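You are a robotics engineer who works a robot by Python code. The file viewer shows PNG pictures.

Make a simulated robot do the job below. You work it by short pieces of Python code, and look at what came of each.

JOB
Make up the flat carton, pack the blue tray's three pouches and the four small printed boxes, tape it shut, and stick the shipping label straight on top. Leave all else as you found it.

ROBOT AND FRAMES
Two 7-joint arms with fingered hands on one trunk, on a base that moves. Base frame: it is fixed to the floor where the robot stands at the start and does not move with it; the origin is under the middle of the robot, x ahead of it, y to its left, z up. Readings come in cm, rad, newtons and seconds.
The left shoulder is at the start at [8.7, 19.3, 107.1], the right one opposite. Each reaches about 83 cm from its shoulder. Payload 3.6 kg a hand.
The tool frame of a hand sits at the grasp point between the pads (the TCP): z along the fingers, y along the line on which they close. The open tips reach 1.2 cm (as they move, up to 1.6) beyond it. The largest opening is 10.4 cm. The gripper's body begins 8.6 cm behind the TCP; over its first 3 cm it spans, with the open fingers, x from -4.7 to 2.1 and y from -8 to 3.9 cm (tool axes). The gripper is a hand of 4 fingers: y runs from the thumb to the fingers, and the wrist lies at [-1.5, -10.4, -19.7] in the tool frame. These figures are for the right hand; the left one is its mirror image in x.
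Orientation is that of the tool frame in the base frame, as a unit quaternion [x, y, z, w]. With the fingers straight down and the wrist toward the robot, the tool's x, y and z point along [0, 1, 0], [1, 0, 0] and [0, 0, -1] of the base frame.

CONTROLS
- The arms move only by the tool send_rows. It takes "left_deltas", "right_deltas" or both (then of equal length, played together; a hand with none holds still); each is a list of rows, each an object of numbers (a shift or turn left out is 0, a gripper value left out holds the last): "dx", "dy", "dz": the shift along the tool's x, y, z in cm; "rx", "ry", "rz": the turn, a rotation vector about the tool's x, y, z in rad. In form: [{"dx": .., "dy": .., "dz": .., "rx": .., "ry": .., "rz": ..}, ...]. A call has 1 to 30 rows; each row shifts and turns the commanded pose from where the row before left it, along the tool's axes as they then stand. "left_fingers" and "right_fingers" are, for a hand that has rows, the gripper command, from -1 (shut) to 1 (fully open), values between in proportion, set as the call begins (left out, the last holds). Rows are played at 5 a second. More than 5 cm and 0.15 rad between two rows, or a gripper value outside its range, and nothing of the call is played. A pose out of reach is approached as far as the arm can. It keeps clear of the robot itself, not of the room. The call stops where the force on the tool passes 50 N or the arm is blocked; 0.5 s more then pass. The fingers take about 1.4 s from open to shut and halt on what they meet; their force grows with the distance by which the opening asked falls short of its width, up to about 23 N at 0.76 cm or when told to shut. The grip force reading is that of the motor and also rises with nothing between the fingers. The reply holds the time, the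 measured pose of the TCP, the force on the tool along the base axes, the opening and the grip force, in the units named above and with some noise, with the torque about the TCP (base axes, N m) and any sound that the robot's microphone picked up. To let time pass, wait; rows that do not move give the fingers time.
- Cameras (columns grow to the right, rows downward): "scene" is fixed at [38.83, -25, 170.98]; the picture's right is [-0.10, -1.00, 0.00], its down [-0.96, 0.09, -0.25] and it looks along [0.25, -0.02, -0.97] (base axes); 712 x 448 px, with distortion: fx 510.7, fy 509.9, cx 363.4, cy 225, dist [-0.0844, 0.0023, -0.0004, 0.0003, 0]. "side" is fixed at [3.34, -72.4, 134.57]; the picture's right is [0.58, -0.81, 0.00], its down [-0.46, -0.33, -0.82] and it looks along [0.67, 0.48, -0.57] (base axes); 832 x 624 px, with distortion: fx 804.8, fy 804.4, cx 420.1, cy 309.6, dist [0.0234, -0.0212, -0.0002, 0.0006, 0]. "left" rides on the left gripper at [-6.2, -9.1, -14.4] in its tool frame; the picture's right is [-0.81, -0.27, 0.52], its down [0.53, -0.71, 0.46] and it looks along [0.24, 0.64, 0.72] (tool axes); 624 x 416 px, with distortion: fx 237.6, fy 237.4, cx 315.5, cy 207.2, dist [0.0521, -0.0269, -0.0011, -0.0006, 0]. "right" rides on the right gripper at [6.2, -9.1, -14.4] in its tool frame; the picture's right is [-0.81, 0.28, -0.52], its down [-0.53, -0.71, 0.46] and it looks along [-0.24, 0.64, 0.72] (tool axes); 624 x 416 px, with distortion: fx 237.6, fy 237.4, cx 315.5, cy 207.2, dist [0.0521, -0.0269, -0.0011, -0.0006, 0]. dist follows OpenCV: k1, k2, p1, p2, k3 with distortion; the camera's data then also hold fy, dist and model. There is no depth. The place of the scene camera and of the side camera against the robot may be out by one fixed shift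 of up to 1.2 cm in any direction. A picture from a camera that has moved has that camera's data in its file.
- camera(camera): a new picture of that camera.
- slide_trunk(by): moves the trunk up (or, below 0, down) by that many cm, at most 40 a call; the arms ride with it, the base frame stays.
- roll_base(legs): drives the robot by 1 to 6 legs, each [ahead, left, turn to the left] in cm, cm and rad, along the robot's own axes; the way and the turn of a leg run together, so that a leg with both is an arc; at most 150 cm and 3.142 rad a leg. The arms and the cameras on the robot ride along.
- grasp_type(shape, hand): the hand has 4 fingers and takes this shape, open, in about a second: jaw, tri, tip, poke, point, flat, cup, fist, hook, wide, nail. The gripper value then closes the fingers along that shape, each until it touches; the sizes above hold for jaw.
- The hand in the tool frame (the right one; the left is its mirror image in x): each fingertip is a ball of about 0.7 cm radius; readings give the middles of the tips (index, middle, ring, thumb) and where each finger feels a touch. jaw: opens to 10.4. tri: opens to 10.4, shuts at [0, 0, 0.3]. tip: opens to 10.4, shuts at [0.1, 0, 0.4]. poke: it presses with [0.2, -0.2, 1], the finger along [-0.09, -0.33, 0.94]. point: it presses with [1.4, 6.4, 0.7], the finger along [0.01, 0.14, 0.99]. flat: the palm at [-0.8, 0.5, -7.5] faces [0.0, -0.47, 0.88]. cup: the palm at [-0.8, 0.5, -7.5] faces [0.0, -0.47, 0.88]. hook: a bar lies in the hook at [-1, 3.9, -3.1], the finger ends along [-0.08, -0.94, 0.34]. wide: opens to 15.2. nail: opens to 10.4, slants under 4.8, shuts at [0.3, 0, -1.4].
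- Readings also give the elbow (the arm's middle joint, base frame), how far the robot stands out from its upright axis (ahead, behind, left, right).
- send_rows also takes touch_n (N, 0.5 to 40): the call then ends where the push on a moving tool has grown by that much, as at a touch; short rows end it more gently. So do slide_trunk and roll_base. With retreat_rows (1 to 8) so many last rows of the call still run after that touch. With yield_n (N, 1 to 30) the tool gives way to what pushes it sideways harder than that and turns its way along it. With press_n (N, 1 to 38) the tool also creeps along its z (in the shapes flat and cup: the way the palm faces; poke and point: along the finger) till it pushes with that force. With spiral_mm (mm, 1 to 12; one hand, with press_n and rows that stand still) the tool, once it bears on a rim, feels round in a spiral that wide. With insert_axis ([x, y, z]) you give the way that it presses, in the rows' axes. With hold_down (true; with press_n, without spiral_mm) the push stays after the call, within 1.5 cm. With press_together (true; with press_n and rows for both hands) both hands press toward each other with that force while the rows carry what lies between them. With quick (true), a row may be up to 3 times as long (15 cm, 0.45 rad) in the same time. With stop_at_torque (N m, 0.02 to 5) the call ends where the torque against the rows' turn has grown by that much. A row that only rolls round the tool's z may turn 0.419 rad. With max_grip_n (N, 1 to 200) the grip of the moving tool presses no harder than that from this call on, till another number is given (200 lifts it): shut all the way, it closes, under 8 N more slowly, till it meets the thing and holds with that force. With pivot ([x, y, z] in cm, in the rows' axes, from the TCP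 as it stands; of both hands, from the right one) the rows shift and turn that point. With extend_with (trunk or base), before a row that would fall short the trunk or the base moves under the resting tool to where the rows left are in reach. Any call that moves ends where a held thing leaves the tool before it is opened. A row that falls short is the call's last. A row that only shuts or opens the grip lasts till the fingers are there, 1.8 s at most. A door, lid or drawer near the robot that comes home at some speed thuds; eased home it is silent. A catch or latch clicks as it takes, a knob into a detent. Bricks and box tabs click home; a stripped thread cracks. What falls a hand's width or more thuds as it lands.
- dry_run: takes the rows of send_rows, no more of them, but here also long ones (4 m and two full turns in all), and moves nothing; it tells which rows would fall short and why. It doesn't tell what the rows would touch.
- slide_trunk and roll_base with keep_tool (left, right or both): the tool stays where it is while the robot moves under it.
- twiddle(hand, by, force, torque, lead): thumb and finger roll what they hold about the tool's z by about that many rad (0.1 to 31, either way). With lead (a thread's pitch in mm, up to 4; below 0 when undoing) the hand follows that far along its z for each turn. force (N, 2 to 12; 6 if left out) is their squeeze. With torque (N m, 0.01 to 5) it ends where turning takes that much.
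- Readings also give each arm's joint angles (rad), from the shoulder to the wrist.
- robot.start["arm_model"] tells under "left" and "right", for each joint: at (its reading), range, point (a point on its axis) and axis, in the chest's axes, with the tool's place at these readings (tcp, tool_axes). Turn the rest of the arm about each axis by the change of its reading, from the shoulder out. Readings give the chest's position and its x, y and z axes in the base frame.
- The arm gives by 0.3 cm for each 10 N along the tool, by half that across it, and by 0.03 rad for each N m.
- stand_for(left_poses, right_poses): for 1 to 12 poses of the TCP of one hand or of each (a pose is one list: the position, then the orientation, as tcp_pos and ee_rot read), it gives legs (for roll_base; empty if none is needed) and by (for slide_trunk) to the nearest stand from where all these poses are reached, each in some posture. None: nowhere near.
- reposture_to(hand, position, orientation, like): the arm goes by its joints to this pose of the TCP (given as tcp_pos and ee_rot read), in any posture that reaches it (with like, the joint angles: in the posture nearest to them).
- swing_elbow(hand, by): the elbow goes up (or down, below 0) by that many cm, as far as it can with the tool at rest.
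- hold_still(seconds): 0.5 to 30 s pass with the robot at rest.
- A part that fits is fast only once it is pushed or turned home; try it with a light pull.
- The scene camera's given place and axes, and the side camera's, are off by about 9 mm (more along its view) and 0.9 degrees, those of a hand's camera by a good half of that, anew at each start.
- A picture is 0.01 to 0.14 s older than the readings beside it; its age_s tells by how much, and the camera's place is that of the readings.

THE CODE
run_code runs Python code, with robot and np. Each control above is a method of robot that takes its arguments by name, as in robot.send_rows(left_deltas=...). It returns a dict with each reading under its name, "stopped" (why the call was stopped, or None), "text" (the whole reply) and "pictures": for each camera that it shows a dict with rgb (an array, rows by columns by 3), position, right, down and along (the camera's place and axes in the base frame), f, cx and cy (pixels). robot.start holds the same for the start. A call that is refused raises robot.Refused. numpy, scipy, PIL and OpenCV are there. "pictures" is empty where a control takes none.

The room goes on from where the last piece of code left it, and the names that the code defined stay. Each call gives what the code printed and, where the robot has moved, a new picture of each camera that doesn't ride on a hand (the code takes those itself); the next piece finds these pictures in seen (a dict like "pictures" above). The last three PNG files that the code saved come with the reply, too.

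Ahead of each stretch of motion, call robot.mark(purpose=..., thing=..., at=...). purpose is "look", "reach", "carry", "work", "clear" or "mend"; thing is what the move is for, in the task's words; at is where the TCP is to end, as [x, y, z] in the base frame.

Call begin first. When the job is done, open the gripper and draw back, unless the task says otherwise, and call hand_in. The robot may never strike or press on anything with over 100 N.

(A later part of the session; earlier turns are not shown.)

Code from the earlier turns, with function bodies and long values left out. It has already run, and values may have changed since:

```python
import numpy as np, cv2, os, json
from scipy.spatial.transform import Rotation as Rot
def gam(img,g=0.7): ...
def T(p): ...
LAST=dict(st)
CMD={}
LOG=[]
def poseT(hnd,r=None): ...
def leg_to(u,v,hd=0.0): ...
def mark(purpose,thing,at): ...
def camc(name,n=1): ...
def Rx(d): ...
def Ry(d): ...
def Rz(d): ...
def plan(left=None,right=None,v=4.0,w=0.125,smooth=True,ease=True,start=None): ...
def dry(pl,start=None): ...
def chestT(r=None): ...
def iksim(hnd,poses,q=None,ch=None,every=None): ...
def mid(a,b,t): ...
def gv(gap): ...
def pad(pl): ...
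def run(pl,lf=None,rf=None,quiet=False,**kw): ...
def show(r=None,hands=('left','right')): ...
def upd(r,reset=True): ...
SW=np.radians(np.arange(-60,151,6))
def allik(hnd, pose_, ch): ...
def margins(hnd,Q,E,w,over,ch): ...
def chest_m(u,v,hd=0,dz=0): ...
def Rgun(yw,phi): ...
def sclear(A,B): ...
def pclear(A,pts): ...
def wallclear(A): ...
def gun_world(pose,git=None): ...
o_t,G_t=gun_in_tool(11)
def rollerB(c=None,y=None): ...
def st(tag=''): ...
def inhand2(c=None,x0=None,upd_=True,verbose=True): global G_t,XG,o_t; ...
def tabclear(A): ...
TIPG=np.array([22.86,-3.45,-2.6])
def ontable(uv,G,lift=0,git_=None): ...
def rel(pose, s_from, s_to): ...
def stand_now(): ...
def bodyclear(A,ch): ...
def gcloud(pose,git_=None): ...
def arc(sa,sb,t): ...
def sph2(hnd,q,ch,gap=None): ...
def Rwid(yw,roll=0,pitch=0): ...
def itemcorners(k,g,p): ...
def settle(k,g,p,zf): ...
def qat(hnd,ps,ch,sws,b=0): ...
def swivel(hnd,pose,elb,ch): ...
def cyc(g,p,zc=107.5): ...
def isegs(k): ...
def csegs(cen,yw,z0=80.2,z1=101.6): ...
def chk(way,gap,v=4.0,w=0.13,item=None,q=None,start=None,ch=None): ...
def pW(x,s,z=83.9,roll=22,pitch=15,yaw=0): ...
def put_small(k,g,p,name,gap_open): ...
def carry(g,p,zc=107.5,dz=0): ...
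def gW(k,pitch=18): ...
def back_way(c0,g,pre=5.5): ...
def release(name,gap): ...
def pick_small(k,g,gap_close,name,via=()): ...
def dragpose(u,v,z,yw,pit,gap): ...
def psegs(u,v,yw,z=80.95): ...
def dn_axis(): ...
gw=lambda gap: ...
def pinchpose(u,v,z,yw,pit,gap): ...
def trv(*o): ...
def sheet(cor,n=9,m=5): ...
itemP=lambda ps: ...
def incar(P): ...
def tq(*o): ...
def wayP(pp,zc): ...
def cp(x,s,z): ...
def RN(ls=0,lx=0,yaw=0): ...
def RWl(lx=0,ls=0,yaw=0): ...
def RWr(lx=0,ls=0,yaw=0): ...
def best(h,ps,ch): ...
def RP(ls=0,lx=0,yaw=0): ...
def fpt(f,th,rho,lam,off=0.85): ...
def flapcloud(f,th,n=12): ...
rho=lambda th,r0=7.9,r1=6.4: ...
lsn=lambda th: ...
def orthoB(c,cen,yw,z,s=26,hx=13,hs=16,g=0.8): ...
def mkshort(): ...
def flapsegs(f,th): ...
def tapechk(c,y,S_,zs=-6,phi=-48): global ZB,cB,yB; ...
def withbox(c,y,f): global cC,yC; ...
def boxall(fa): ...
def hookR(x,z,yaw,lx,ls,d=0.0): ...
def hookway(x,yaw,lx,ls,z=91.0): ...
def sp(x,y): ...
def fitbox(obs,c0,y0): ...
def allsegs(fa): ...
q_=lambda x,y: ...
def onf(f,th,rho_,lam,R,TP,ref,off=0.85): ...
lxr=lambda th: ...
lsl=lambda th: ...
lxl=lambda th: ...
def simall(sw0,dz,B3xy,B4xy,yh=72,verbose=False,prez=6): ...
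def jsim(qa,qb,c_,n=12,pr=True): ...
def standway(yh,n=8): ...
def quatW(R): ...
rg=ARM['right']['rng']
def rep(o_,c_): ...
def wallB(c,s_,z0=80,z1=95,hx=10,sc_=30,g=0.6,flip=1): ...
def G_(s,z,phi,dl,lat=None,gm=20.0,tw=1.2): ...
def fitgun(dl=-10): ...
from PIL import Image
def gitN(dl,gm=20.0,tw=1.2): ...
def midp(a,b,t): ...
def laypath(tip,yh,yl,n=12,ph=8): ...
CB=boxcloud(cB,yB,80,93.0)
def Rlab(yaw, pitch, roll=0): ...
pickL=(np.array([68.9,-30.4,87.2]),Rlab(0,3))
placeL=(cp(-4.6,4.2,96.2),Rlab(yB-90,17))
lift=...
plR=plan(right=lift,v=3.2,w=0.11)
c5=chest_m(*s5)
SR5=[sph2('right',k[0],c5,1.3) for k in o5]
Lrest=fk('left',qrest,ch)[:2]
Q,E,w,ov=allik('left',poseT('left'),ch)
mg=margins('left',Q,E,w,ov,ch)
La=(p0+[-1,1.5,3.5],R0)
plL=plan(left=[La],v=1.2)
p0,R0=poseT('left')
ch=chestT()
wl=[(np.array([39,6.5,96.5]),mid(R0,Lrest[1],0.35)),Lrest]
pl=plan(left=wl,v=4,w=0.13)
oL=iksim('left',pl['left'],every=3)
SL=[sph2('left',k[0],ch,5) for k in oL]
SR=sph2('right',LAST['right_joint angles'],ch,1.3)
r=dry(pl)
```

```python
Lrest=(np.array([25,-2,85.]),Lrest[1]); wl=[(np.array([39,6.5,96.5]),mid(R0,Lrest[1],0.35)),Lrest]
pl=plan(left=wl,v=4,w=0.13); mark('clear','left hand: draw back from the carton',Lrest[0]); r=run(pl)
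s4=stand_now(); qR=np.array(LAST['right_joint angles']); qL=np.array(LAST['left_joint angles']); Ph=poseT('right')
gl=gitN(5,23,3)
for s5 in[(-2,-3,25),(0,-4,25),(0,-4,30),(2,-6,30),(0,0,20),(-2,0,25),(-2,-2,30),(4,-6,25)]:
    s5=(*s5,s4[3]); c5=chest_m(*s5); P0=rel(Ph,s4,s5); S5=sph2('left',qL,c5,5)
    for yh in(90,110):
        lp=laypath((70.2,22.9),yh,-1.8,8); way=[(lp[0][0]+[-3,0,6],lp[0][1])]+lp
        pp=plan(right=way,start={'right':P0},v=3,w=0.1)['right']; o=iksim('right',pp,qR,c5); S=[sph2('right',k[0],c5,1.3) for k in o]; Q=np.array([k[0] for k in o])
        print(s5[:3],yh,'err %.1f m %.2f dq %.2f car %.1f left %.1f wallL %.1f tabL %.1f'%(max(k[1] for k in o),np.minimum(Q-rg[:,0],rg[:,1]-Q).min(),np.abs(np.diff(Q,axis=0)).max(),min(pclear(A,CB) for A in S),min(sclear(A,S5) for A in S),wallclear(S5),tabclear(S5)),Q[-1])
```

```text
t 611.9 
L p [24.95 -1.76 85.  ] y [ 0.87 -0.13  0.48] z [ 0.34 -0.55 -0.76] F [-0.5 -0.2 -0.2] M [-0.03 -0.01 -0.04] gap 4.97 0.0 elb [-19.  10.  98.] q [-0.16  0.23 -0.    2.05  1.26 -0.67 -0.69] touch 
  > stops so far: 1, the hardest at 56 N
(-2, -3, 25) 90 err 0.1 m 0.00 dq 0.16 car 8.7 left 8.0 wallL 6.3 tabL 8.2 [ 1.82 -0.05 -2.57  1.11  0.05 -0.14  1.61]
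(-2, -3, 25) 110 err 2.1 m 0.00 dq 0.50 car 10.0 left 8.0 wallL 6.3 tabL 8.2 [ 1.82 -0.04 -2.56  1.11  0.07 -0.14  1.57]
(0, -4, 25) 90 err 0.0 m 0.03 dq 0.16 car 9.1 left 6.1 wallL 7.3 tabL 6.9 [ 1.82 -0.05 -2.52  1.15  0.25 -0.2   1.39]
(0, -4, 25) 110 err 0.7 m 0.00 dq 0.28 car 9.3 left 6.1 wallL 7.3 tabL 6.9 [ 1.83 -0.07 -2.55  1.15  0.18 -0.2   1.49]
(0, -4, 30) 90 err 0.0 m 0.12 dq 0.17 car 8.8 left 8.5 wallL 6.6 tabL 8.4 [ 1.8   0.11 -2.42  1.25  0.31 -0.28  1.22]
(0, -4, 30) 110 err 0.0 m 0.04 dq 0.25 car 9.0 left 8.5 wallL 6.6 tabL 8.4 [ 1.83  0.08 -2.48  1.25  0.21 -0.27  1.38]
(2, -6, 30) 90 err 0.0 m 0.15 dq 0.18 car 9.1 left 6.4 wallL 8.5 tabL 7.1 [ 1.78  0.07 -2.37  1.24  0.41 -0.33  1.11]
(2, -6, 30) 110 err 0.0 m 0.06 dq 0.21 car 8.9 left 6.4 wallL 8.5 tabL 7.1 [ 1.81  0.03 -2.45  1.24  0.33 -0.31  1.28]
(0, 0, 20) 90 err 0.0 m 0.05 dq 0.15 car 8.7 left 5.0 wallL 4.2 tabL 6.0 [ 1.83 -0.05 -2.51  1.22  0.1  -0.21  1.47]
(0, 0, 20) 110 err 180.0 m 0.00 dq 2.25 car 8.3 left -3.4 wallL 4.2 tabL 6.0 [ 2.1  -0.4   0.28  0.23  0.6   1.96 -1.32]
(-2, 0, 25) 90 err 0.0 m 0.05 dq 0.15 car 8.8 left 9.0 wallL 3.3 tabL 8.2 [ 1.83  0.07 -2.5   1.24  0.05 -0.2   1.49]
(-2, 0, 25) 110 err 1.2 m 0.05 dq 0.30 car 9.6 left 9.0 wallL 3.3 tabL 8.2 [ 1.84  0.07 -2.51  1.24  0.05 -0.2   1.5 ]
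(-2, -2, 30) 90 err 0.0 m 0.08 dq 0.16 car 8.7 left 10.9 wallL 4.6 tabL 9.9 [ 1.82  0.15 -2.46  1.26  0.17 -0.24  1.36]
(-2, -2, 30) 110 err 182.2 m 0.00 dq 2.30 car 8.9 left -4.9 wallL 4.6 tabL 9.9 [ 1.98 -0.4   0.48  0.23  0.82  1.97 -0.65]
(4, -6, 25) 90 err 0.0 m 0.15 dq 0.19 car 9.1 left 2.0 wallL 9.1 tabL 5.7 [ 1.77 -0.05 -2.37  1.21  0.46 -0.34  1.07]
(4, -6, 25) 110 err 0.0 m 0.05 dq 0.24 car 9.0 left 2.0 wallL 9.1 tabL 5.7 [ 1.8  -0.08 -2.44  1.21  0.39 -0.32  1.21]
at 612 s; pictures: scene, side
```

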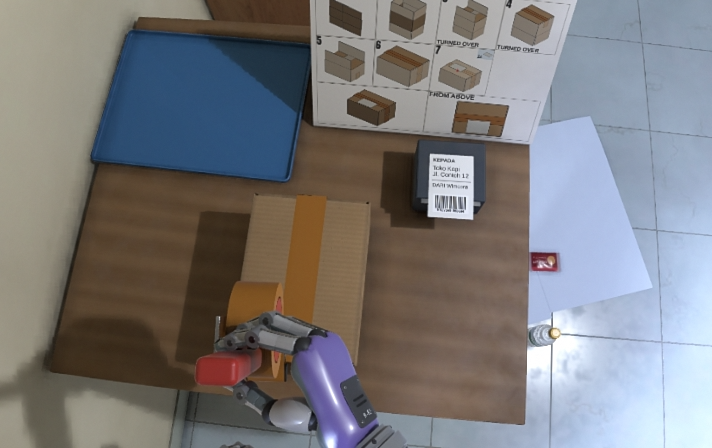

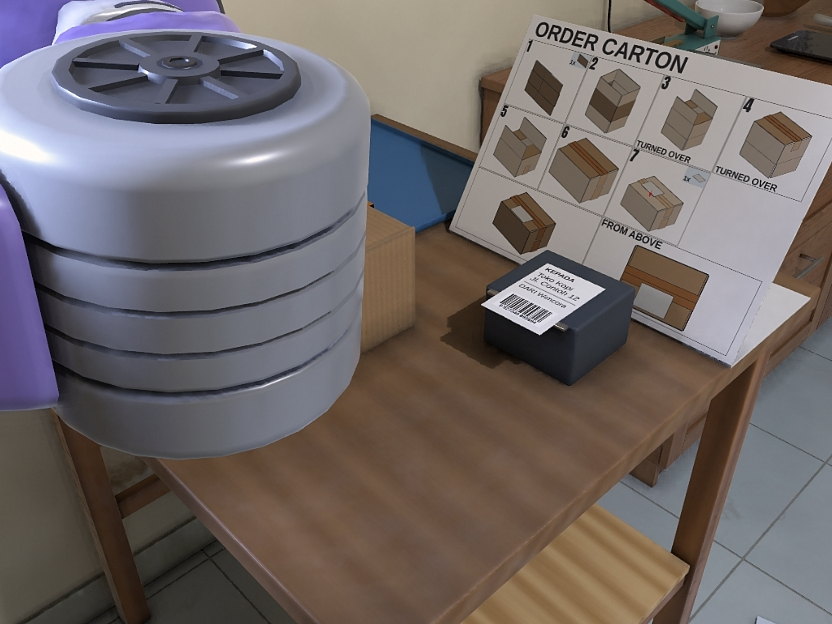

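```python
for s5 in[(2,-6,30),(1,-5,31),(3,-6,33)]:
    s5=(*s5,s4[3]); c5=chest_m(*s5); P0=rel(Ph,s4,s5); S5=sph2('left',qL,c5,5)
    for yh in(60,70,80):
        lp=laypath((70.2,22.9),yh,-1.8,8); way=[(lp[0][0]+[-3,0,6],lp[0][1])]+lp
        pp=plan(right=way,start={'right':P0},v=3,w=0.1)['right']; o=iksim('right',pp,qR,c5); S=[sph2('right',k[0],c5,1.3) for k in o]; Q=np.array([k[0] for k in o])
        print(s5[:3],yh,len(pp),'err %.1f m %.2f dq %.2f car %.1f left %.1f wallL %.1f tabL %.1f wallR %.1f'%(max(k[1] for k in o),np.minimum(Q-rg[:,0],rg[:,1]-Q).min(),np.abs(np.diff(Q,axis=0)).max(),min(pclear(A,CB) for A in S),min(sclear(A,S5) for A in S),wallclear(S5),tabclear(S5),min(map(wallclear,S))),Q[-1],P0[0].round(0))
# riding along
for t in np.linspace(0,1,6):
    sx=arc(s4,(2,-6,30,s4[3]),t); cx=chest_m(*sx); P_=rel(Ph,s4,sx); gc=gcloud(P_); SLx=sph2('left',qL,cx,5)
    print(np.round(sx[:3],1),P_[0].round(0),'gun wall %.1f carton %.1f | left wall %.1f tab %.1f'%(wallclear(gc),pclear(gc,CB),wallclear(SLx),tabclear(SLx)))
```

```text
(2, -6, 30) 60 37 err 0.0 m 0.23 dq 0.15 car 8.2 left 6.4 wallL 8.5 tabL 7.1 wallR 2.9 [ 1.75  0.09 -2.32  1.24  0.46 -0.35  1.01] [ 46.  21. 122.]
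(2, -6, 30) 70 35 err 0.0 m 0.22 dq 0.15 car 8.4 left 6.4 wallL 8.5 tabL 7.1 wallR 3.5 [ 1.76  0.09 -2.33  1.24  0.45 -0.34  1.02] [ 46.  21. 122.]
(2, -6, 30) 80 33 err 0.0 m 0.19 dq 0.16 car 8.8 left 6.4 wallL 8.5 tabL 7.1 wallR 4.1 [ 1.76  0.08 -2.34  1.24  0.44 -0.34  1.06] [ 46.  21. 122.]
(1, -5, 31) 60 37 err 0.0 m 0.23 dq 0.14 car 8.2 left 7.9 wallL 7.5 tabL 8.1 wallR 2.9 [ 1.76  0.15 -2.32  1.26  0.42 -0.34  1.03] [ 44.  23. 122.]
(1, -5, 31) 70 35 err 0.0 m 0.21 dq 0.15 car 8.6 left 7.9 wallL 7.5 tabL 8.1 wallR 3.5 [ 1.77  0.14 -2.33  1.26  0.41 -0.34  1.05] [ 44.  23. 122.]
(1, -5, 31) 80 34 err 0.0 m 0.19 dq 0.16 car 8.6 left 7.9 wallL 7.5 tabL 8.1 wallR 4.1 [ 1.77  0.13 -2.35  1.26  0.4  -0.33  1.08] [ 44.  23. 122.]
(3, -6, 33) 60 37 err 0.0 m 0.27 dq 0.13 car 8.0 left 7.1 wallL 8.2 tabL 7.4 wallR 2.9 [ 1.75  0.17 -2.29  1.33  0.4  -0.42  1.04] [ 45.  23. 122.]
(3, -6, 33) 70 35 err 0.0 m 0.25 dq 0.14 car 8.6 left 7.1 wallL 8.2 tabL 7.4 wallR 3.5 [ 1.75  0.17 -2.29  1.33  0.4  -0.42  1.05] [ 45.  23. 122.]
(3, -6, 33) 80 34 err 0.0 m 0.24 dq 0.15 car 8.5 left 7.1 wallL 8.2 tabL 7.4 wallR 4.1 [ 1.76  0.17 -2.3   1.33  0.39 -0.42  1.06] [ 45.  23. 122.]
[ -7.9 -14.8   8.3] [ 43.  -6. 122.] gun wall 40.7 carton 5.8 | left wall 21.1 tab 8.2
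[ -5.7 -13.4  12.7] [ 44.  -1. 122.] gun wall 34.7 carton 5.6 | left wall 19.2 tab 7.5
[ -3.6 -11.8  17. ] [ 45.   5. 122.] gun wall 28.7 carton 5.6 | left wall 16.7 tab 7.1
[ -1.6 -10.   21.3] [ 46.  10. 122.] gun wall 22.7 carton 7.6 | left wall 13.9 tab 6.9
[ 0.3 -8.1 25.7] [ 46.  16. 122.] gun wall 16.7 carton 11.9 | left wall 11.2 tab 6.9
[ 2. -6. 30.] [ 46.  21. 122.] gun wall 10.7 carton 16.7 | left wall 8.5 tab 7.1
at 612 s; pictures: none, as the robot has not moved
```

```python
mark('carry','tape gun: back to its place',np.array([50,26.5,82.6]))
r=robot.roll_base(legs=[leg_to(2,-6,np.radians(31))]); upd(r); show(r); print(stand_now())
cr=camc('right',3); g=inhand2(c=cr,x0=np.r_[-0.8,-0.2,0.4,np.radians([5,23,9])])
Image.fromarray(gam(cr['rgb'].astype(np.uint8),0.7)).resize((1248,832)).save('c.png')
```

```text
t 613.9 
L p [27.27 18.72 84.92] y [0.85 0.22 0.48] z [ 0.53 -0.38 -0.76] F [-0.   0.3  0.1] M [-0.    0.01 -0.01] gap 4.97 0.1 elb [-18.  13.  97.] q [-0.16  0.23 -0.    2.05  1.26 -0.67 -0.69] touch 
R p [ 45.3   21.98 121.8 ] y [0.9  0.34 0.28] z [-0.23  0.9  -0.37] F [-0.2  0.6 -4.3] M [-0.04  0.08 -0.03] gap 1.14 23.3 elb [ 45. -28. 124.] q [ 1.77  0.88 -1.46  2.18  0.23 -0.66  2.42] touch [[0.94, 1.07, 0.45], [-1.07, 0.53, 0.23], [-2.71, 0.25, -0.07], [0.02, -1.36, 0.37]]
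  > stops so far: 1, the hardest at 56 N
(np.float64(1.5483953720057464), np.float64(-6.145459443520166), np.float64(30.80157933302361), np.float64(-1.789999999999992))
in hand: shift [-0.75 -0.54  0.5 ] turn xyz [ 4.8 23.9 14.9] med 0.031 n 54 62 roller in tool [-18.21  -9.27   7.95]
at 614 s; pictures: scene, side, c.png
```

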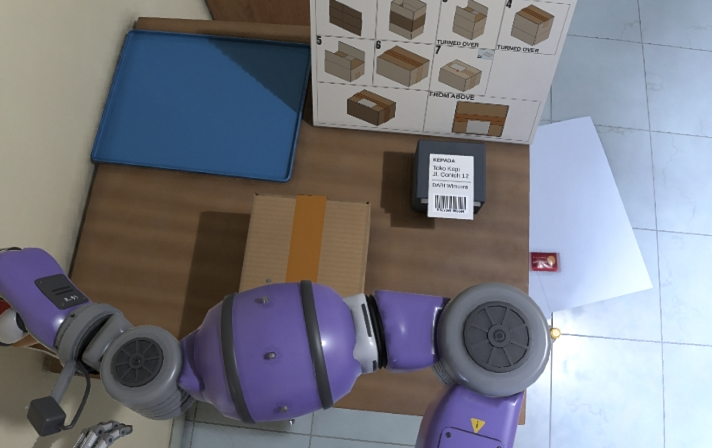

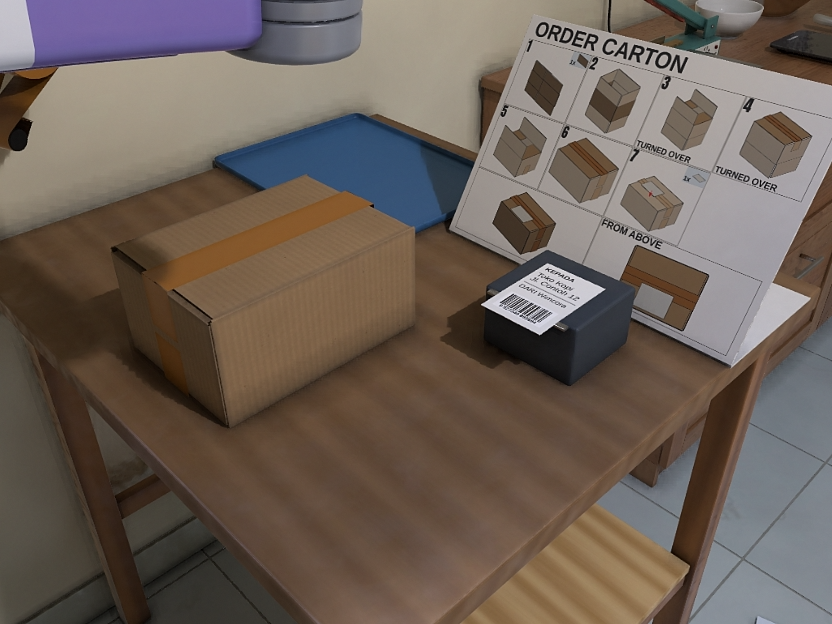

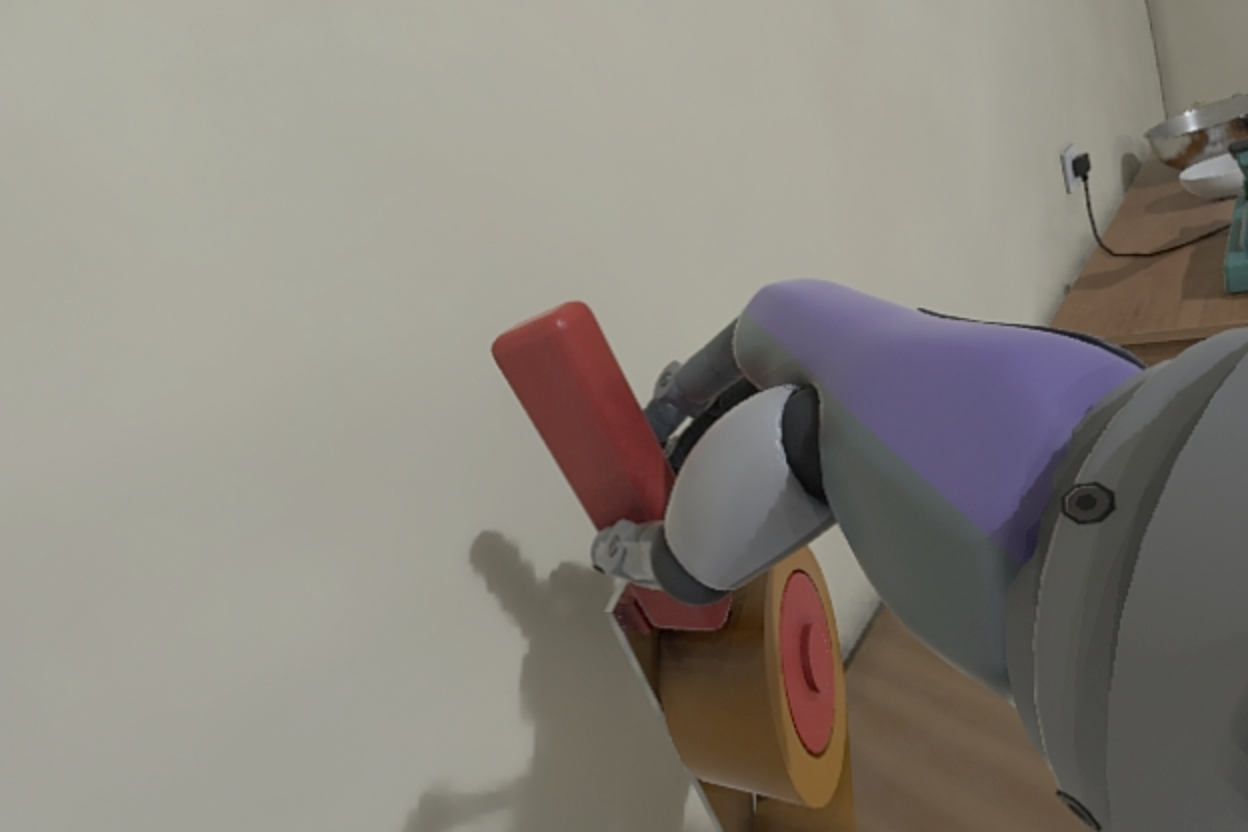

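```python
ch=chestT(); gl=(o_t.copy(),G_t.copy()); o,G=gun_world(poseT('right')); print('hang now',G.round(2))
TIP=(69.8,22.4); Gh=Rgun(85,1); Gl=Rz(-1.8)
def lay(t,lift,g_=None): return ontable(TIP,mid(Gh,Gl,t),lift,g_ or gl)[0]
hov=lay(0.06,1.6); way=[(np.array([58,22,114.]),mid(poseT('right')[1],hov[1],0.6)),hov]
pl=plan(right=way,v=3.2,w=0.1); rest=plan(right=[lay(t,0.3) for t in np.linspace(0.15,1,9)],start={'right':hov},v=2,w=0.085)
o=iksim('right',pl['right']+rest['right'],every=5); S=[sph2('right',k[0],ch,1.3) for k in o]; SL=sph2('left',LAST['left_joint angles'],ch,5)
print('car %.1f left %.1f wall %.1f'%(min(pclear(A,CB) for A in S),min(sclear(A,SL) for A in S),min(map(wallclear,S))),hov[0],rest['right'][-1][0],rest['right'][-1][1].round(2))
C=[gcloud(p) for p in pl['right']+rest['right']]; print('gun wall %.1f'%min(map(wallclear,C)),'max u low',max(c[c[:,2]<84,0].max() for c in C if (c[:,2]<84).any()))
r=dry({'right':pl['right']+rest['right']})
```

```text
hang now [[-0.    0.92  0.39]
 [ 0.03  0.39 -0.92]
 [-1.    0.01 -0.03]]
r 0 [ 1.75  0.88 -1.46  2.15  0.2  -0.65  2.42] err 0.0 elb [ 46. -28. 123.] wr [ 42.   0. 124.]
r 5 [ 1.57  0.79 -1.44  1.77 -0.06 -0.59  2.47] err 0.0 elb [ 45. -26. 119.] wr [ 50.   2. 116.]
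r 10 [ 1.42  0.6  -1.31  1.22 -0.35 -0.36  2.59] err 0.0 elb [ 44. -21. 114.] wr [ 59.   4. 109.]
r 15 [ 1.54  0.53 -1.52  1.2  -0.36 -0.28  2.42] err 0.0 elb [ 45. -18. 116.] wr [ 57.   7. 109.]
r 20 [ 1.69  0.43 -1.81  1.21 -0.32 -0.24  2.25] err 0.0 elb [ 45. -15. 119.] wr [ 54.  11. 109.]
r 25 [ 1.81  0.31 -2.09  1.24 -0.3  -0.22  2.11] err 0.0 elb [ 45. -11. 122.] wr [ 51.  13. 107.]
r 30 [ 1.87  0.16 -2.34  1.26 -0.21 -0.2   1.88] err 0.0 elb [ 43.  -7. 123.] wr [ 47.  15. 104.]
r 35 [ 1.85  0.08 -2.45  1.27  0.12 -0.21  1.33] err 0.0 elb [ 42.  -5. 122.] wr [ 44.  14. 101.]
car 9.4 left 9.1 wall 4.1 [ 71.43  21.52 104.73] [48.29 26.66 82.68] [[-0.89 -0.24  0.4 ]
 [-0.21  0.97  0.12]
 [-0.42  0.02 -0.91]]
gun wall 1.6 max u low 72.36343052960035
every row is in reach
at 614 s; pictures: scene, side
```

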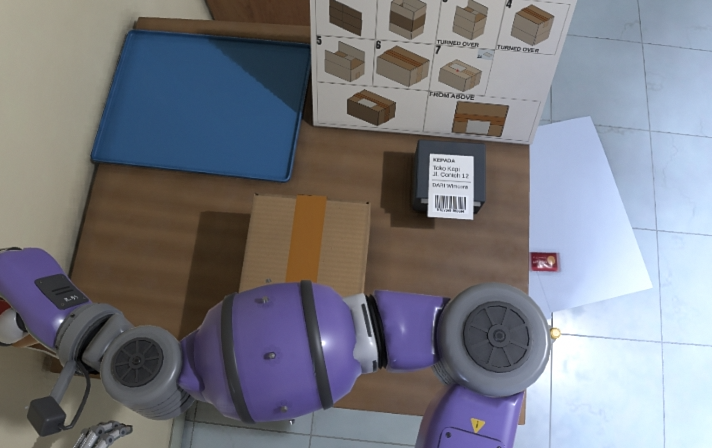

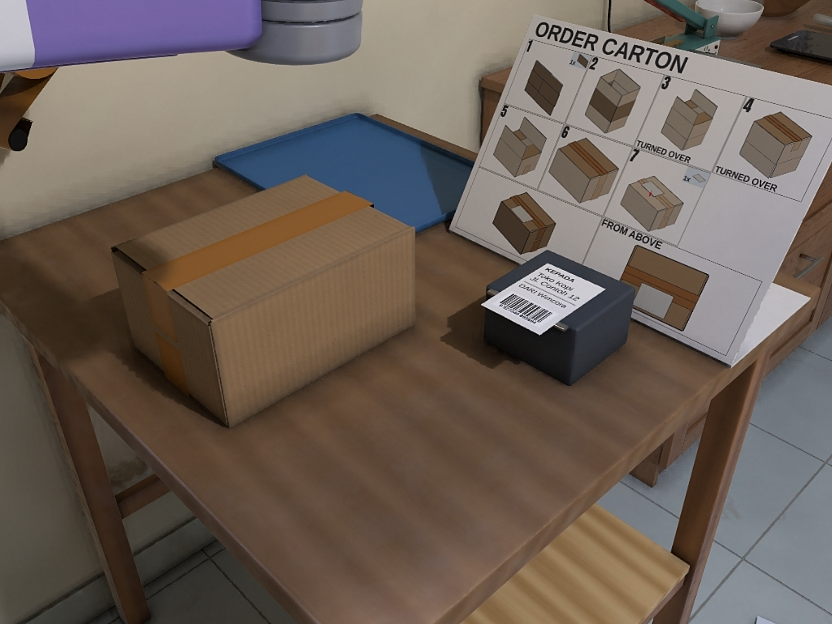

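```python
def Glay(t,k=1.0): return Rz(-1.0)@Ry(89*(1-t))@Rx(88*(1-t)**k)
def lay(t,lift,g_=None): return ontable(TIP,Glay(t),lift,g_ or gl)[0]
hov=lay(0.06,1.6); way=[(np.array([58,21.5,114.]),mid(poseT('right')[1],hov[1],0.6)),hov]
pl=plan(right=way,v=3.2,w=0.1); rest=plan(right=[lay(t,0.3) for t in np.linspace(0.15,1,9)],start={'right':hov},v=2,w=0.085)
o=iksim('right',pl['right']+rest['right'],every=5); S=[sph2('right',k[0],ch,1.3) for k in o]
print('car %.1f left %.1f wall %.1f'%(min(pclear(A,CB) for A in S),min(sclear(A,SL) for A in S),min(map(wallclear,S))),hov[0],rest['right'][-1][0])
C=[gcloud(p) for p in pl['right']+rest['right']]; print('gun wall',[round(float(wallclear(c)),1) for c in C[::3]],'max u low',max(c[c[:,2]<84,0].max() for c in C if (c[:,2]<84).any()))
r=dry({'right':pl['right']+rest['right']})
if 'every row is in reach' in r['text'] and min(map(wallclear,C))>2.5:
    mark('carry','tape gun: back to its place',rest['right'][-1][0]); r=run(pl)
    cr=camc('right',3); g=inhand2(c=cr,x0=XG); o,G=gun_world(poseT('right')); print('tip',o+G@TIPG,'low',gcloud(poseT('right'))[:,2].min())
```

```text
r 0 [ 1.75  0.88 -1.46  2.14  0.2  -0.63  2.42] err 0.0 elb [ 45. -28. 123.] wr [ 42.   0. 124.]
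r 5 [ 1.51  0.82 -1.38  1.73 -0.12 -0.43  2.5 ] err 0.0 elb [ 45. -27. 118.] wr [ 51.   1. 115.]
r 10 [ 1.27  0.59 -1.06  1.15 -0.48 -0.09  2.55] err 0.0 elb [ 43. -22. 111.] wr [ 61.   1. 107.]
r 15 [ 1.1   0.52 -0.78  1.16 -0.72  0.24  2.3 ] err 0.0 elb [ 41. -21. 107.] wr [ 60.   0. 105.]
r 20 [ 1.11  0.53 -0.84  1.22 -0.84  0.42  2.12] err 0.0 elb [ 41. -22. 107.] wr [ 59.   1. 105.]
r 25 [ 1.2   0.56 -1.07  1.31 -1.05  0.42  2.1 ] err 0.0 elb [ 42. -21. 109.] wr [ 56.   4. 106.]
r 30 [ 1.44  0.53 -1.53  1.37 -1.49  0.28  2.46] err 0.0 elb [ 44. -19. 113.] wr [ 51.   8. 105.]
r 35 [ 1.21  0.32 -1.29  1.3  -2.33  0.64  2.73] err 0.0 elb [ 40. -14. 107.] wr [ 45.  14. 101.]
r 36 [ 1.17  0.29 -1.25  1.28 -2.38  0.68  2.7 ] err 0.0 elb [ 39. -14. 106.] wr [ 44.  14. 101.]
car 3.2 left 9.3 wall 7.7 [ 71.22  20.37 104.67] [48.24 26.36 82.68]
gun wall [10.3, 11.2, 12.1, 13.2, 12.4, 10.5, 8.8, 7.2, 5.8, 4.8, 4.0, 3.5, 3.4] max u low 73.38618563131757
every row is in reach
t 617.3 
R p [ 71.02  20.15 104.7 ] y [0.92 0.08 0.37] z [ 0.08  0.92 -0.39] F [-0.6  0.5 -4.3] M [-0.02  0.12  0.01] gap 1.13 23.0 elb [ 43. -22. 111.] q [ 1.27  0.6  -1.07  1.18 -0.46 -0.11  2.54] touch [[0.94, 0.95, 0.38], [-1.02, 0.55, 0.29], [-2.75, 0.27, -0.17], [-0.08, -1.51, 0.39]]
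  > stops so far: 1, the hardest at 56 N
in hand: shift [-0.79 -0.4   0.66] turn xyz [ 4.  23.1 15.1] med 0.025 n 54 61 roller in tool [-18.32  -9.15   7.94]
tip [69.84 22.06 82.7 ] low 81.45465717821646
at 617 s; pictures: scene, side
```

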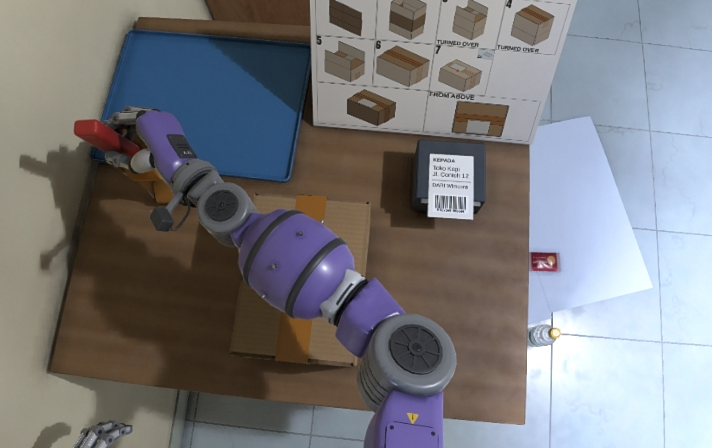

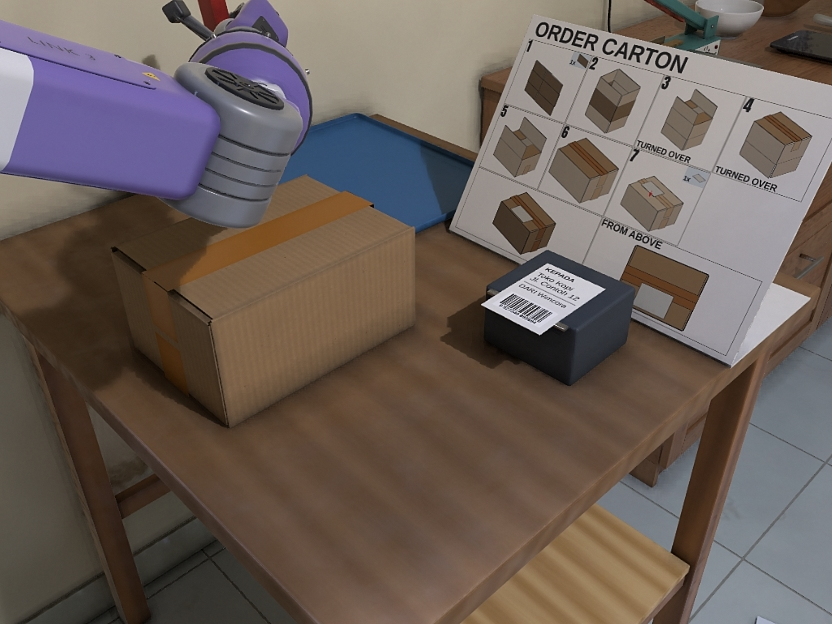

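```python
gl=(o_t.copy(),G_t.copy()); ch=chestT(); G00=gun_world(poseT('right'))[1]
for b in(0,0.3,0.5,0.7,0.85,1):
    Gf=lambda t: mid(Glay(t),mid(Gh,Rz(-1.0),t),b*min(1,t/0.3))
    rest=plan(right=[ontable(TIP,Gf(t),0.3,gl)[0] for t in np.linspace(0.15,1,9)],v=2,w=0.085)
    o=iksim('right',rest['right']); S=[sph2('right',k[0],ch,1.3) for k in o]; C=[gcloud(p) for p in rest['right']]; Q=np.array([k[0] for k in o])
    print(b,len(o),'err %.1f m %.2f dq %.2f car %.1f left %.1f wall %.1f gunwall %.1f'%(max(k[1] for k in o),np.minimum(Q-rg[:,0],rg[:,1]-Q).min(),np.abs(np.diff(Q,axis=0)).max(),min(pclear(A,CB) for A in S),min(sclear(A,SL) for A in S),min(map(wallclear,S)),min(map(wallclear,C))),Q[-1])
```

```text
0 26 err 0.0 m 0.21 dq 0.21 car 3.6 left 9.6 wall 7.7 gunwall 3.4 [ 1.2   0.29 -1.27  1.28 -2.36  0.69  2.71]
0.3 25 err 0.9 m 0.00 dq 0.26 car 6.9 left 9.5 wall 7.4 gunwall 3.2 [ 1.91  0.03 -2.57  1.28 -0.17 -0.19  1.73]
0.5 25 err 0.1 m 0.00 dq 0.16 car 7.4 left 9.6 wall 7.6 gunwall 2.8 [ 1.91  0.03 -2.56  1.28 -0.15 -0.19  1.7 ]
0.7 25 err 0.0 m 0.02 dq 0.13 car 8.0 left 9.6 wall 6.5 gunwall 2.4 [ 1.9   0.04 -2.54  1.28 -0.08 -0.18  1.6 ]
0.85 25 err 0.0 m 0.05 dq 0.12 car 8.2 left 9.6 wall 5.5 gunwall 2.0 [ 1.89  0.06 -2.52  1.28 -0.   -0.18  1.51]
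1 25 err 0.0 m 0.07 dq 0.13 car 8.5 left 9.6 wall 4.4 gunwall 1.7 [ 1.88  0.07 -2.49  1.28  0.07 -0.18  1.4 ]
at 617 s; pictures: none, as the robot has not moved
```

```python
s5=stand_now()
for s6 in[(-2,-8,8),(-4,-6,10),(0,-8,5),(1.5,-6.1,10)]:
    s6=(*s6,s5[3]); c6=chest_m(*s6)
    for nm,ps in(('pick',pickL),('place',placeL)):
        Q,E,w,ov=allik('right',ps,c6); m=margins('right',Q,E,w,ov,c6)
        print(s6[:3],nm,[(round(np.degrees(SW[i])),Q[i,0].round(1).tolist(),round(m[i,0],2)) for i in range(len(SW)) if round(np.degrees(SW[i])) in(30,60,90)])
pre=(pickL[0]-[9,0,-3],pickL[1])
for b in(0,0.6):
    Gf=lambda t: mid(Glay(t),mid(Gh,Rz(-1.0),t),b*min(1,t/0.3))
    rest=plan(right=[ontable(TIP,Gf(t),0.3,gl)[0] for t in np.linspace(0.15,1,9)],v=2,w=0.085); o=iksim('right',rest['right']); pe=rest['right'][-1]
    upp=(np.array([50,20,104.]),pe[1]); o=iksim('right',plan(right=[(pe[0]+[-1.5,0,6],pe[1]),upp],start={'right':pe})['right'],o[-1][0]); print(b,'up',o[-1][0],o[-1][1])
    s6=(-2,-8,8,s5[3]); c6=chest_m(*s6); P6=rel(upp,s5,s6); print(P6[0],'turn',np.degrees(Rot.from_matrix(pre[1]@P6[1].T).as_rotvec()))
    pp=plan(right=[(np.array([58,-24,102.]),mid(P6[1],pre[1],0.65)),pre],start={'right':P6})['right']; o=iksim('right',pp,o[-1][0],c6,every=4)
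```

```text
(-2, -8, 8) pick [(30, [0.8, 0.4, -0.3, 1.2, 0.2, -0.8, -2.8], np.float64(0.25)), (60, [0.9, 0.6, -0.8, 1.2, 0.2, -0.7, -2.3], np.float64(0.71)), (90, [1.3, 0.7, -1.5, 1.2, 0.3, -0.6, -1.8], np.float64(1.1))]
(-2, -8, 8) place [(30, [0.6, 0.1, -0.6, 2.0, -0.1, -1.7, -2.4], np.float64(0.27)), (60, [1.0, 0.5, -1.0, 2.0, 0.2, -1.7, -2.0], np.float64(0.29)), (90, [1.4, 0.6, -1.5, 2.0, 0.5, -1.5, -1.6], np.float64(0.46))]
(-4, -6, 10) pick [(30, [0.8, 0.4, -0.2, 1.1, 0.2, -0.7, -2.8], np.float64(0.18)), (60, [0.9, 0.6, -0.8, 1.1, 0.3, -0.6, -2.4], np.float64(0.63)), (90, [1.3, 0.8, -1.4, 1.1, 0.3, -0.5, -1.9], np.float64(1.13))]
(-4, -6, 10) place [(30, [0.6, 0.2, -0.5, 2.0, -0.1, -1.7, -2.5], np.float64(0.3)), (60, [0.9, 0.5, -0.9, 2.0, 0.3, -1.7, -2.0], np.float64(0.34)), (90, [1.4, 0.7, -1.5, 2.0, 0.5, -1.5, -1.6], np.float64(0.52))]
(0, -8, 5) pick [(30, [0.7, 0.4, -0.3, 1.3, 0.1, -0.8, -2.7], np.float64(0.27)), (60, [0.9, 0.6, -0.9, 1.3, 0.2, -0.7, -2.3], np.float64(0.73)), (90, [1.3, 0.7, -1.5, 1.3, 0.2, -0.6, -1.8], np.float64(1.06))]
(0, -8, 5) place [(30, [0.6, 0.1, -0.6, 2.0, -0.1, -1.8, -2.4], np.float64(0.25)), (60, [1.0, 0.4, -1.0, 2.0, 0.2, -1.7, -2.0], np.float64(0.27)), (90, [1.4, 0.5, -1.5, 2.0, 0.5, -1.6, -1.5], np.float64(0.43))]
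(1.5, -6.1, 10) pick [(30, [0.6, 0.4, -0.2, 1.4, 0.2, -0.8, -2.8], np.float64(0.23)), (60, [0.7, 0.7, -0.7, 1.4, 0.2, -0.7, -2.3], np.float64(0.73)), (90, [1.1, 0.9, -1.4, 1.4, 0.2, -0.7, -1.7], np.float64(1.16))]
(1.5, -6.1, 10) place [(30, [0.5, 0.2, -0.5, 2.2, -0.1, -1.8, -2.4], np.float64(0.22)), (60, [0.8, 0.5, -0.9, 2.2, 0.2, -1.8, -2.0], np.float64(0.23)), (90, [1.4, 0.7, -1.5, 2.2, 0.5, -1.6, -1.5], np.float64(0.39))]
0 up [ 1.26  0.44 -0.8   1.78 -2.23  1.32  2.67] 8.276856071208969e-09
[ 52.78  -2.68 104.  ] turn [-81.99 -44.48  59.47]
r 0 [ 1.25  0.47 -0.81  1.77 -2.2   1.33  2.61] err 0.0 elb [ 31. -35. 111.] wr [ 45. -13. 123.]
r 4 [ 1.3   0.67 -0.89  1.82 -2.16  1.37  2.17] err 0.0 elb [ 30. -41. 113.] wr [ 45. -19. 123.]
r 8 [ 1.3   0.84 -1.    1.89 -2.27  1.33  1.79] err 0.0 elb [ 27. -45. 115.] wr [ 44. -22. 121.]
r 12 [ 1.23  0.99 -1.14  1.91 -2.53  1.15  1.48] err 0.0 elb [ 24. -49. 115.] wr [ 42. -26. 114.]
r 16 [ 1.05  0.97 -1.27  1.74 -2.86  0.88  1.39] err 5.1 elb [ 22. -49. 112.] wr [ 41. -29. 102.]
0.6 up [ 2.54  0.24 -2.57  1.78  0.64 -0.04  1.06] 4.091336914843685
[ 52.78  -2.68 104.  ] turn [-81.99 -44.48  59.47]
r 0 [ 2.54  0.23 -2.57  1.78  0.64 -0.01  1.02] err 7.4 elb [ 31. -29. 143.] wr [ 44. -11. 125.]
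r 4 [ 2.72  0.24 -2.57  1.93  0.16  0.01  1.05] err 24.5 elb [ 27. -30. 147.] wr [ 40. -11. 129.]
r 8 [ 2.75  0.34 -2.57  2.06  0.65 -0.21  0.  ] err 31.0 elb [ 27. -32. 148.] wr [ 38. -13. 129.]
r 12 [ 2.08  0.92 -2.25  1.91  0.67 -0.83 -1.16] err 0.0 elb [ 28. -47. 128.] wr [ 42. -26. 114.]
r 16 [ 1.73  0.9  -2.22  1.73  0.1  -0.82 -1.17] err 0.0 elb [ 29. -46. 121.] wr [ 41. -29. 102.]
at 617 s; pictures: none, as the robot has not moved
```

```python
TIP=(69.6,21.9); b=0.75
Gf=lambda t: mid(Glay(t),mid(Gh,Rz(-0.5),t),b*min(1,t/0.3))
rest=plan(right=[ontable(TIP,Gf(t),0.3,gl)[0] for t in np.linspace(0.15,1,9)],v=2,w=0.085); pe=rest['right'][-1]
C=[gcloud(p) for p in rest['right']]; print('gunwall',min(map(wallclear,C)),pe[0],gun_world(pe)[0])
r=dry(rest)
r=dry({'right':rest['right']+[(pe[0]-pe[1][:,2]*d,pe[1]) for d in(2,4,6,8)]})
print([k for k in r if 'joint' in k])
```

```text
gunwall 2.853892481881772 [47.94 25.56 82.81] [46.78 25.6  82.8 ]
every row is in reach
every row is in reach
[]
at 617 s; pictures: scene, side
```

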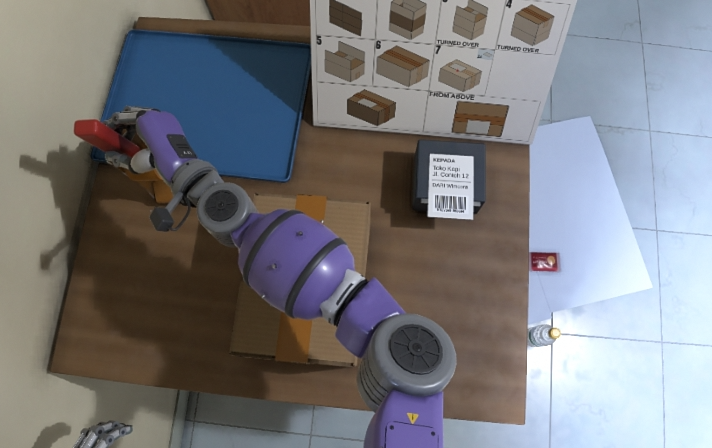

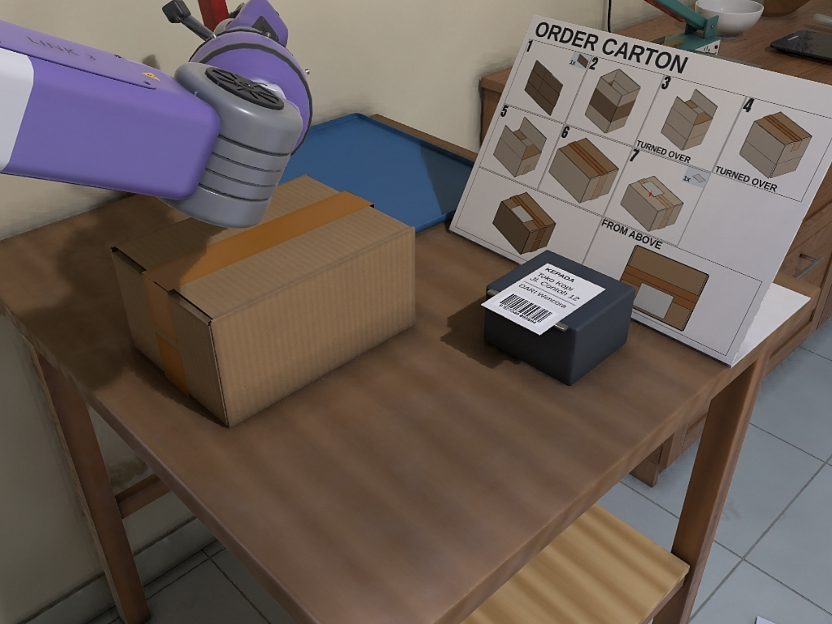

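```python
pl=plan(right=[ontable(TIP,Gf(t),0.3,gl)[0] for t in np.linspace(0.15,0.92,9)],v=2.2,w=0.09)
mark('carry','tape gun: lay it down in its place',pe[0]); r=run(pl)
cr=camc('right',3); g=inhand2(c=cr,x0=XG); o,G=gun_world(poseT('right')); print('handle',o,'tip',o+G@TIPG,'gx',G[:,0],'gz',G[:,2],'low',gcloud(poseT('right'))[:,2].min())
Image.fromarray(gam(cr['rgb'].astype(np.uint8),0.7)).resize((1248,832)).save('c.png')
```

```text
t 622.2 
R p [48.54 26.49 85.55] y [-0.18  0.98  0.13] z [ 0.31  0.18 -0.93] F [-0.4 -0.2 -1.2] M [-0.18 -0.05  0.  ] gap 1.14 22.9 elb [ 43.  -6. 125.] q [ 1.93  0.12 -2.5   1.35 -0.36 -0.2   1.96] touch [[0.84, 0.96, 0.38], [-0.9, 0.74, 0.36], [-2.57, 0.37, -0.16], [-0.13, -1.51, 0.45]]
  > stops so far: 1, the hardest at 56 N
in hand: shift [-0.97 -0.47  0.38] turn xyz [ 6.5 25.3 12.2] med 0.082 n 113 59 roller in tool [-18.62  -8.44   8.23]
handle [47.48 26.45 86.02] tip [69.64 22.15 80.4 ] gx [ 0.99 -0.04 -0.13] gz [ 0.12 -0.05  0.99] low 80.23153827424207
at 622 s; pictures: scene, side, c.png
```

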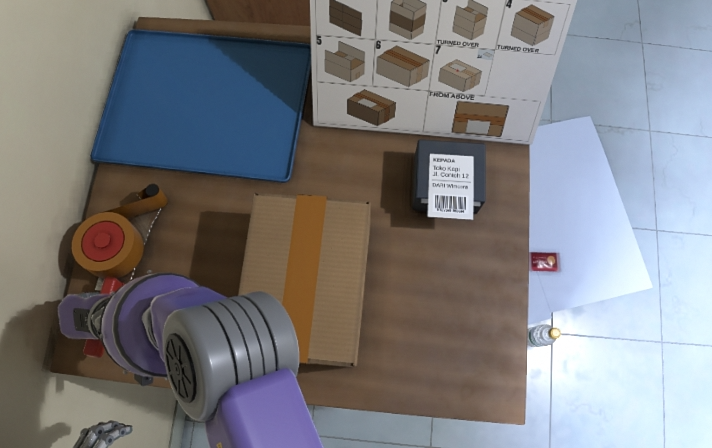

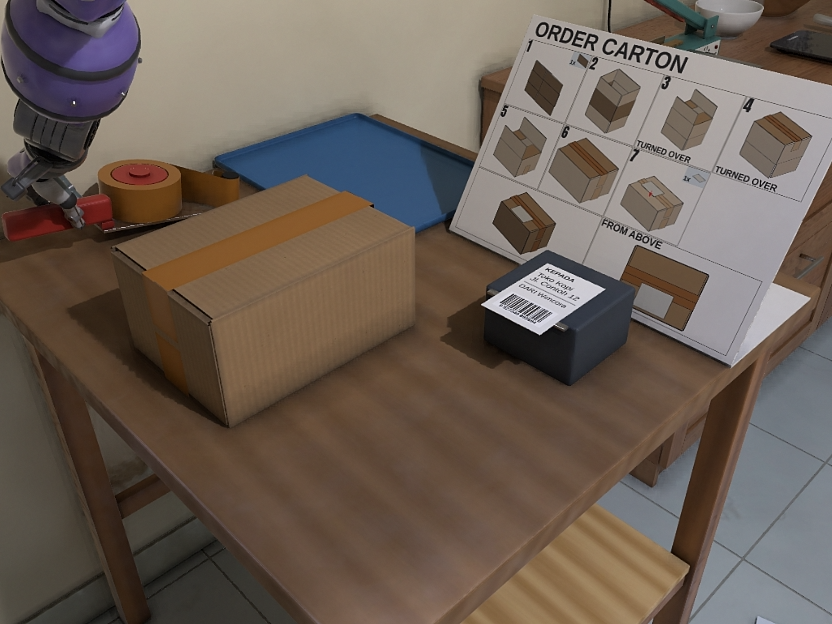

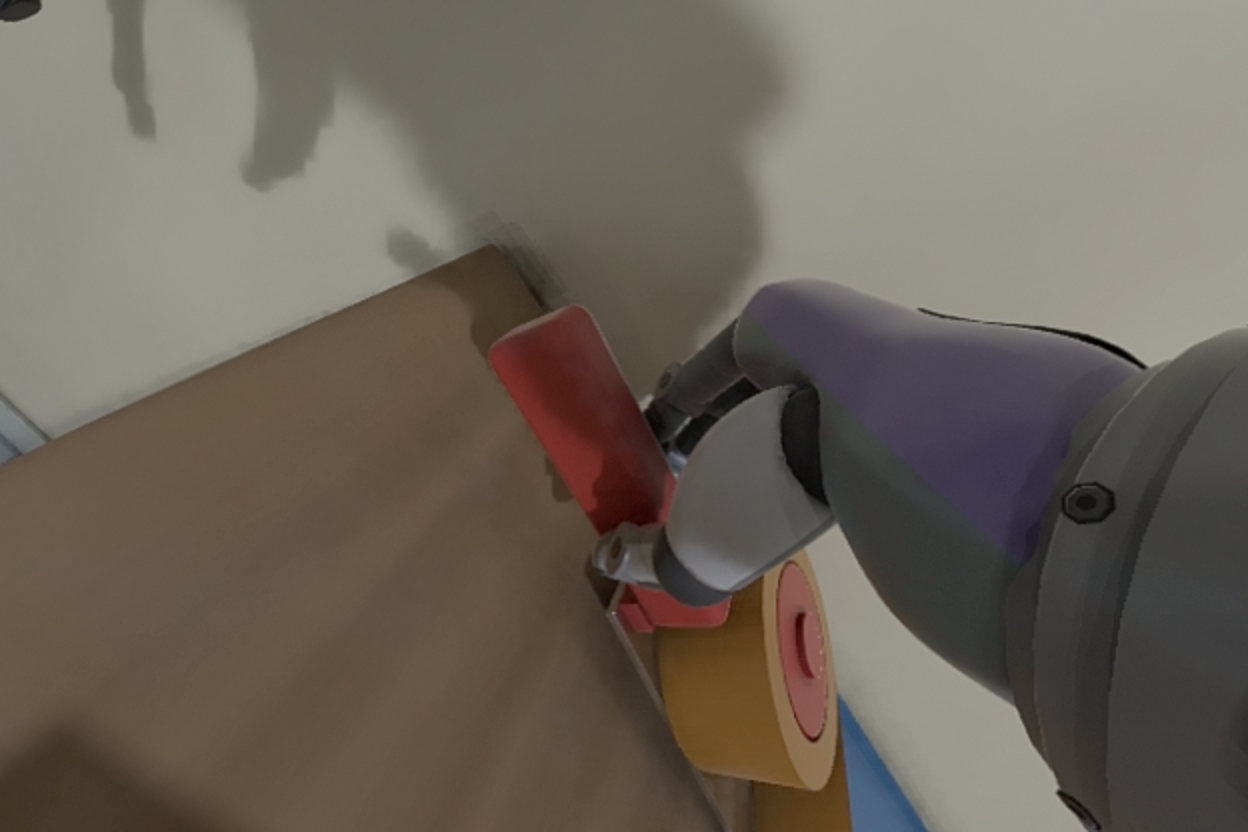

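```python
pe=ontable((69.7,22.15),Rz(-2.3),0.28,(o_t,G_t))[0]; print(pe[0])
pl=plan(right=[pe],v=0.9,w=0.04); r=dry(pl)
if 'every row is in reach' in r['text']:
    mark('carry','tape gun: lay it down in its place',pe[0]); r=run(pl)
    Fz=T(r['right_force'])[2]; print(Fz)
    if -1.2<Fz<8:
        mark('clear','tape gun: let go',pe[0]); r=robot.send_rows(right_deltas=[{}],right_fingers=float(gv(5.5))); upd(r); show(r,('right',))
```

```text
[48.1  26.54 82.44]
every row is in reach
t 623.6 
R p [48.14 26.33 82.71] y [-0.19  0.98  0.06] z [ 0.42  0.13 -0.9 ] F [0.8 0.3 2.1] M [-0.15  0.06 -0.02] gap 1.25 22.9 elb [ 42.  -4. 123.] q [ 1.89  0.02 -2.57  1.32 -0.17 -0.33  1.75] touch [[0.37, 0.94, 0.33], [-0.99, 0.71, 0.3], [-2.7, 0.5, -0.1], [-0.09, -1.38, 0.39]]
  > stops so far: 1, the hardest at 56 N
2.1
t 626.1 
R p [48.08 26.39 82.51] y [-0.19  0.98  0.06] z [ 0.42  0.14 -0.9 ] F [ 0.3 -0.1  0.6] M [-0.01  0.02 -0.01] gap 5.35 0.1 elb [ 42.  -4. 123.] q [ 1.88  0.03 -2.57  1.32 -0.18 -0.33  1.75] touch 
  > stops so far: 1, the hardest at 56 N
at 626 s; pictures: scene, side
```

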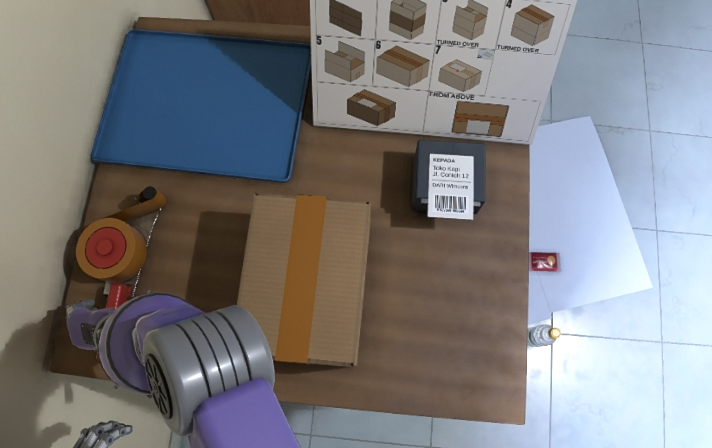

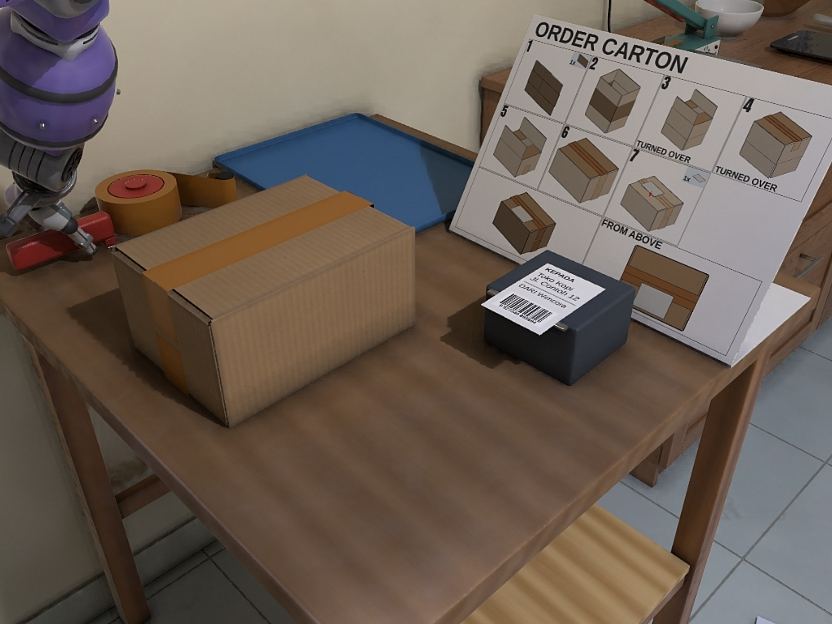

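```python
cs=camc('scene',6); cd=camc('side',6)
a=gam(cd['rgb'].astype(np.uint8),0.8)
Image.fromarray(a[235:395,465:665]).resize((1200,960),Image.BICUBIC).save('a.png')
Image.fromarray(a[130:345,480:760]).resize((1400,1075),Image.BICUBIC).save('b.png')
Image.fromarray(gam(cs['rgb'].astype(np.uint8),0.8)[40:235,330:540]).resize((1260,1170),Image.BICUBIC).save('c.png')
```

```text
at 626 s; pictures: a.png, b.png, c.png
```

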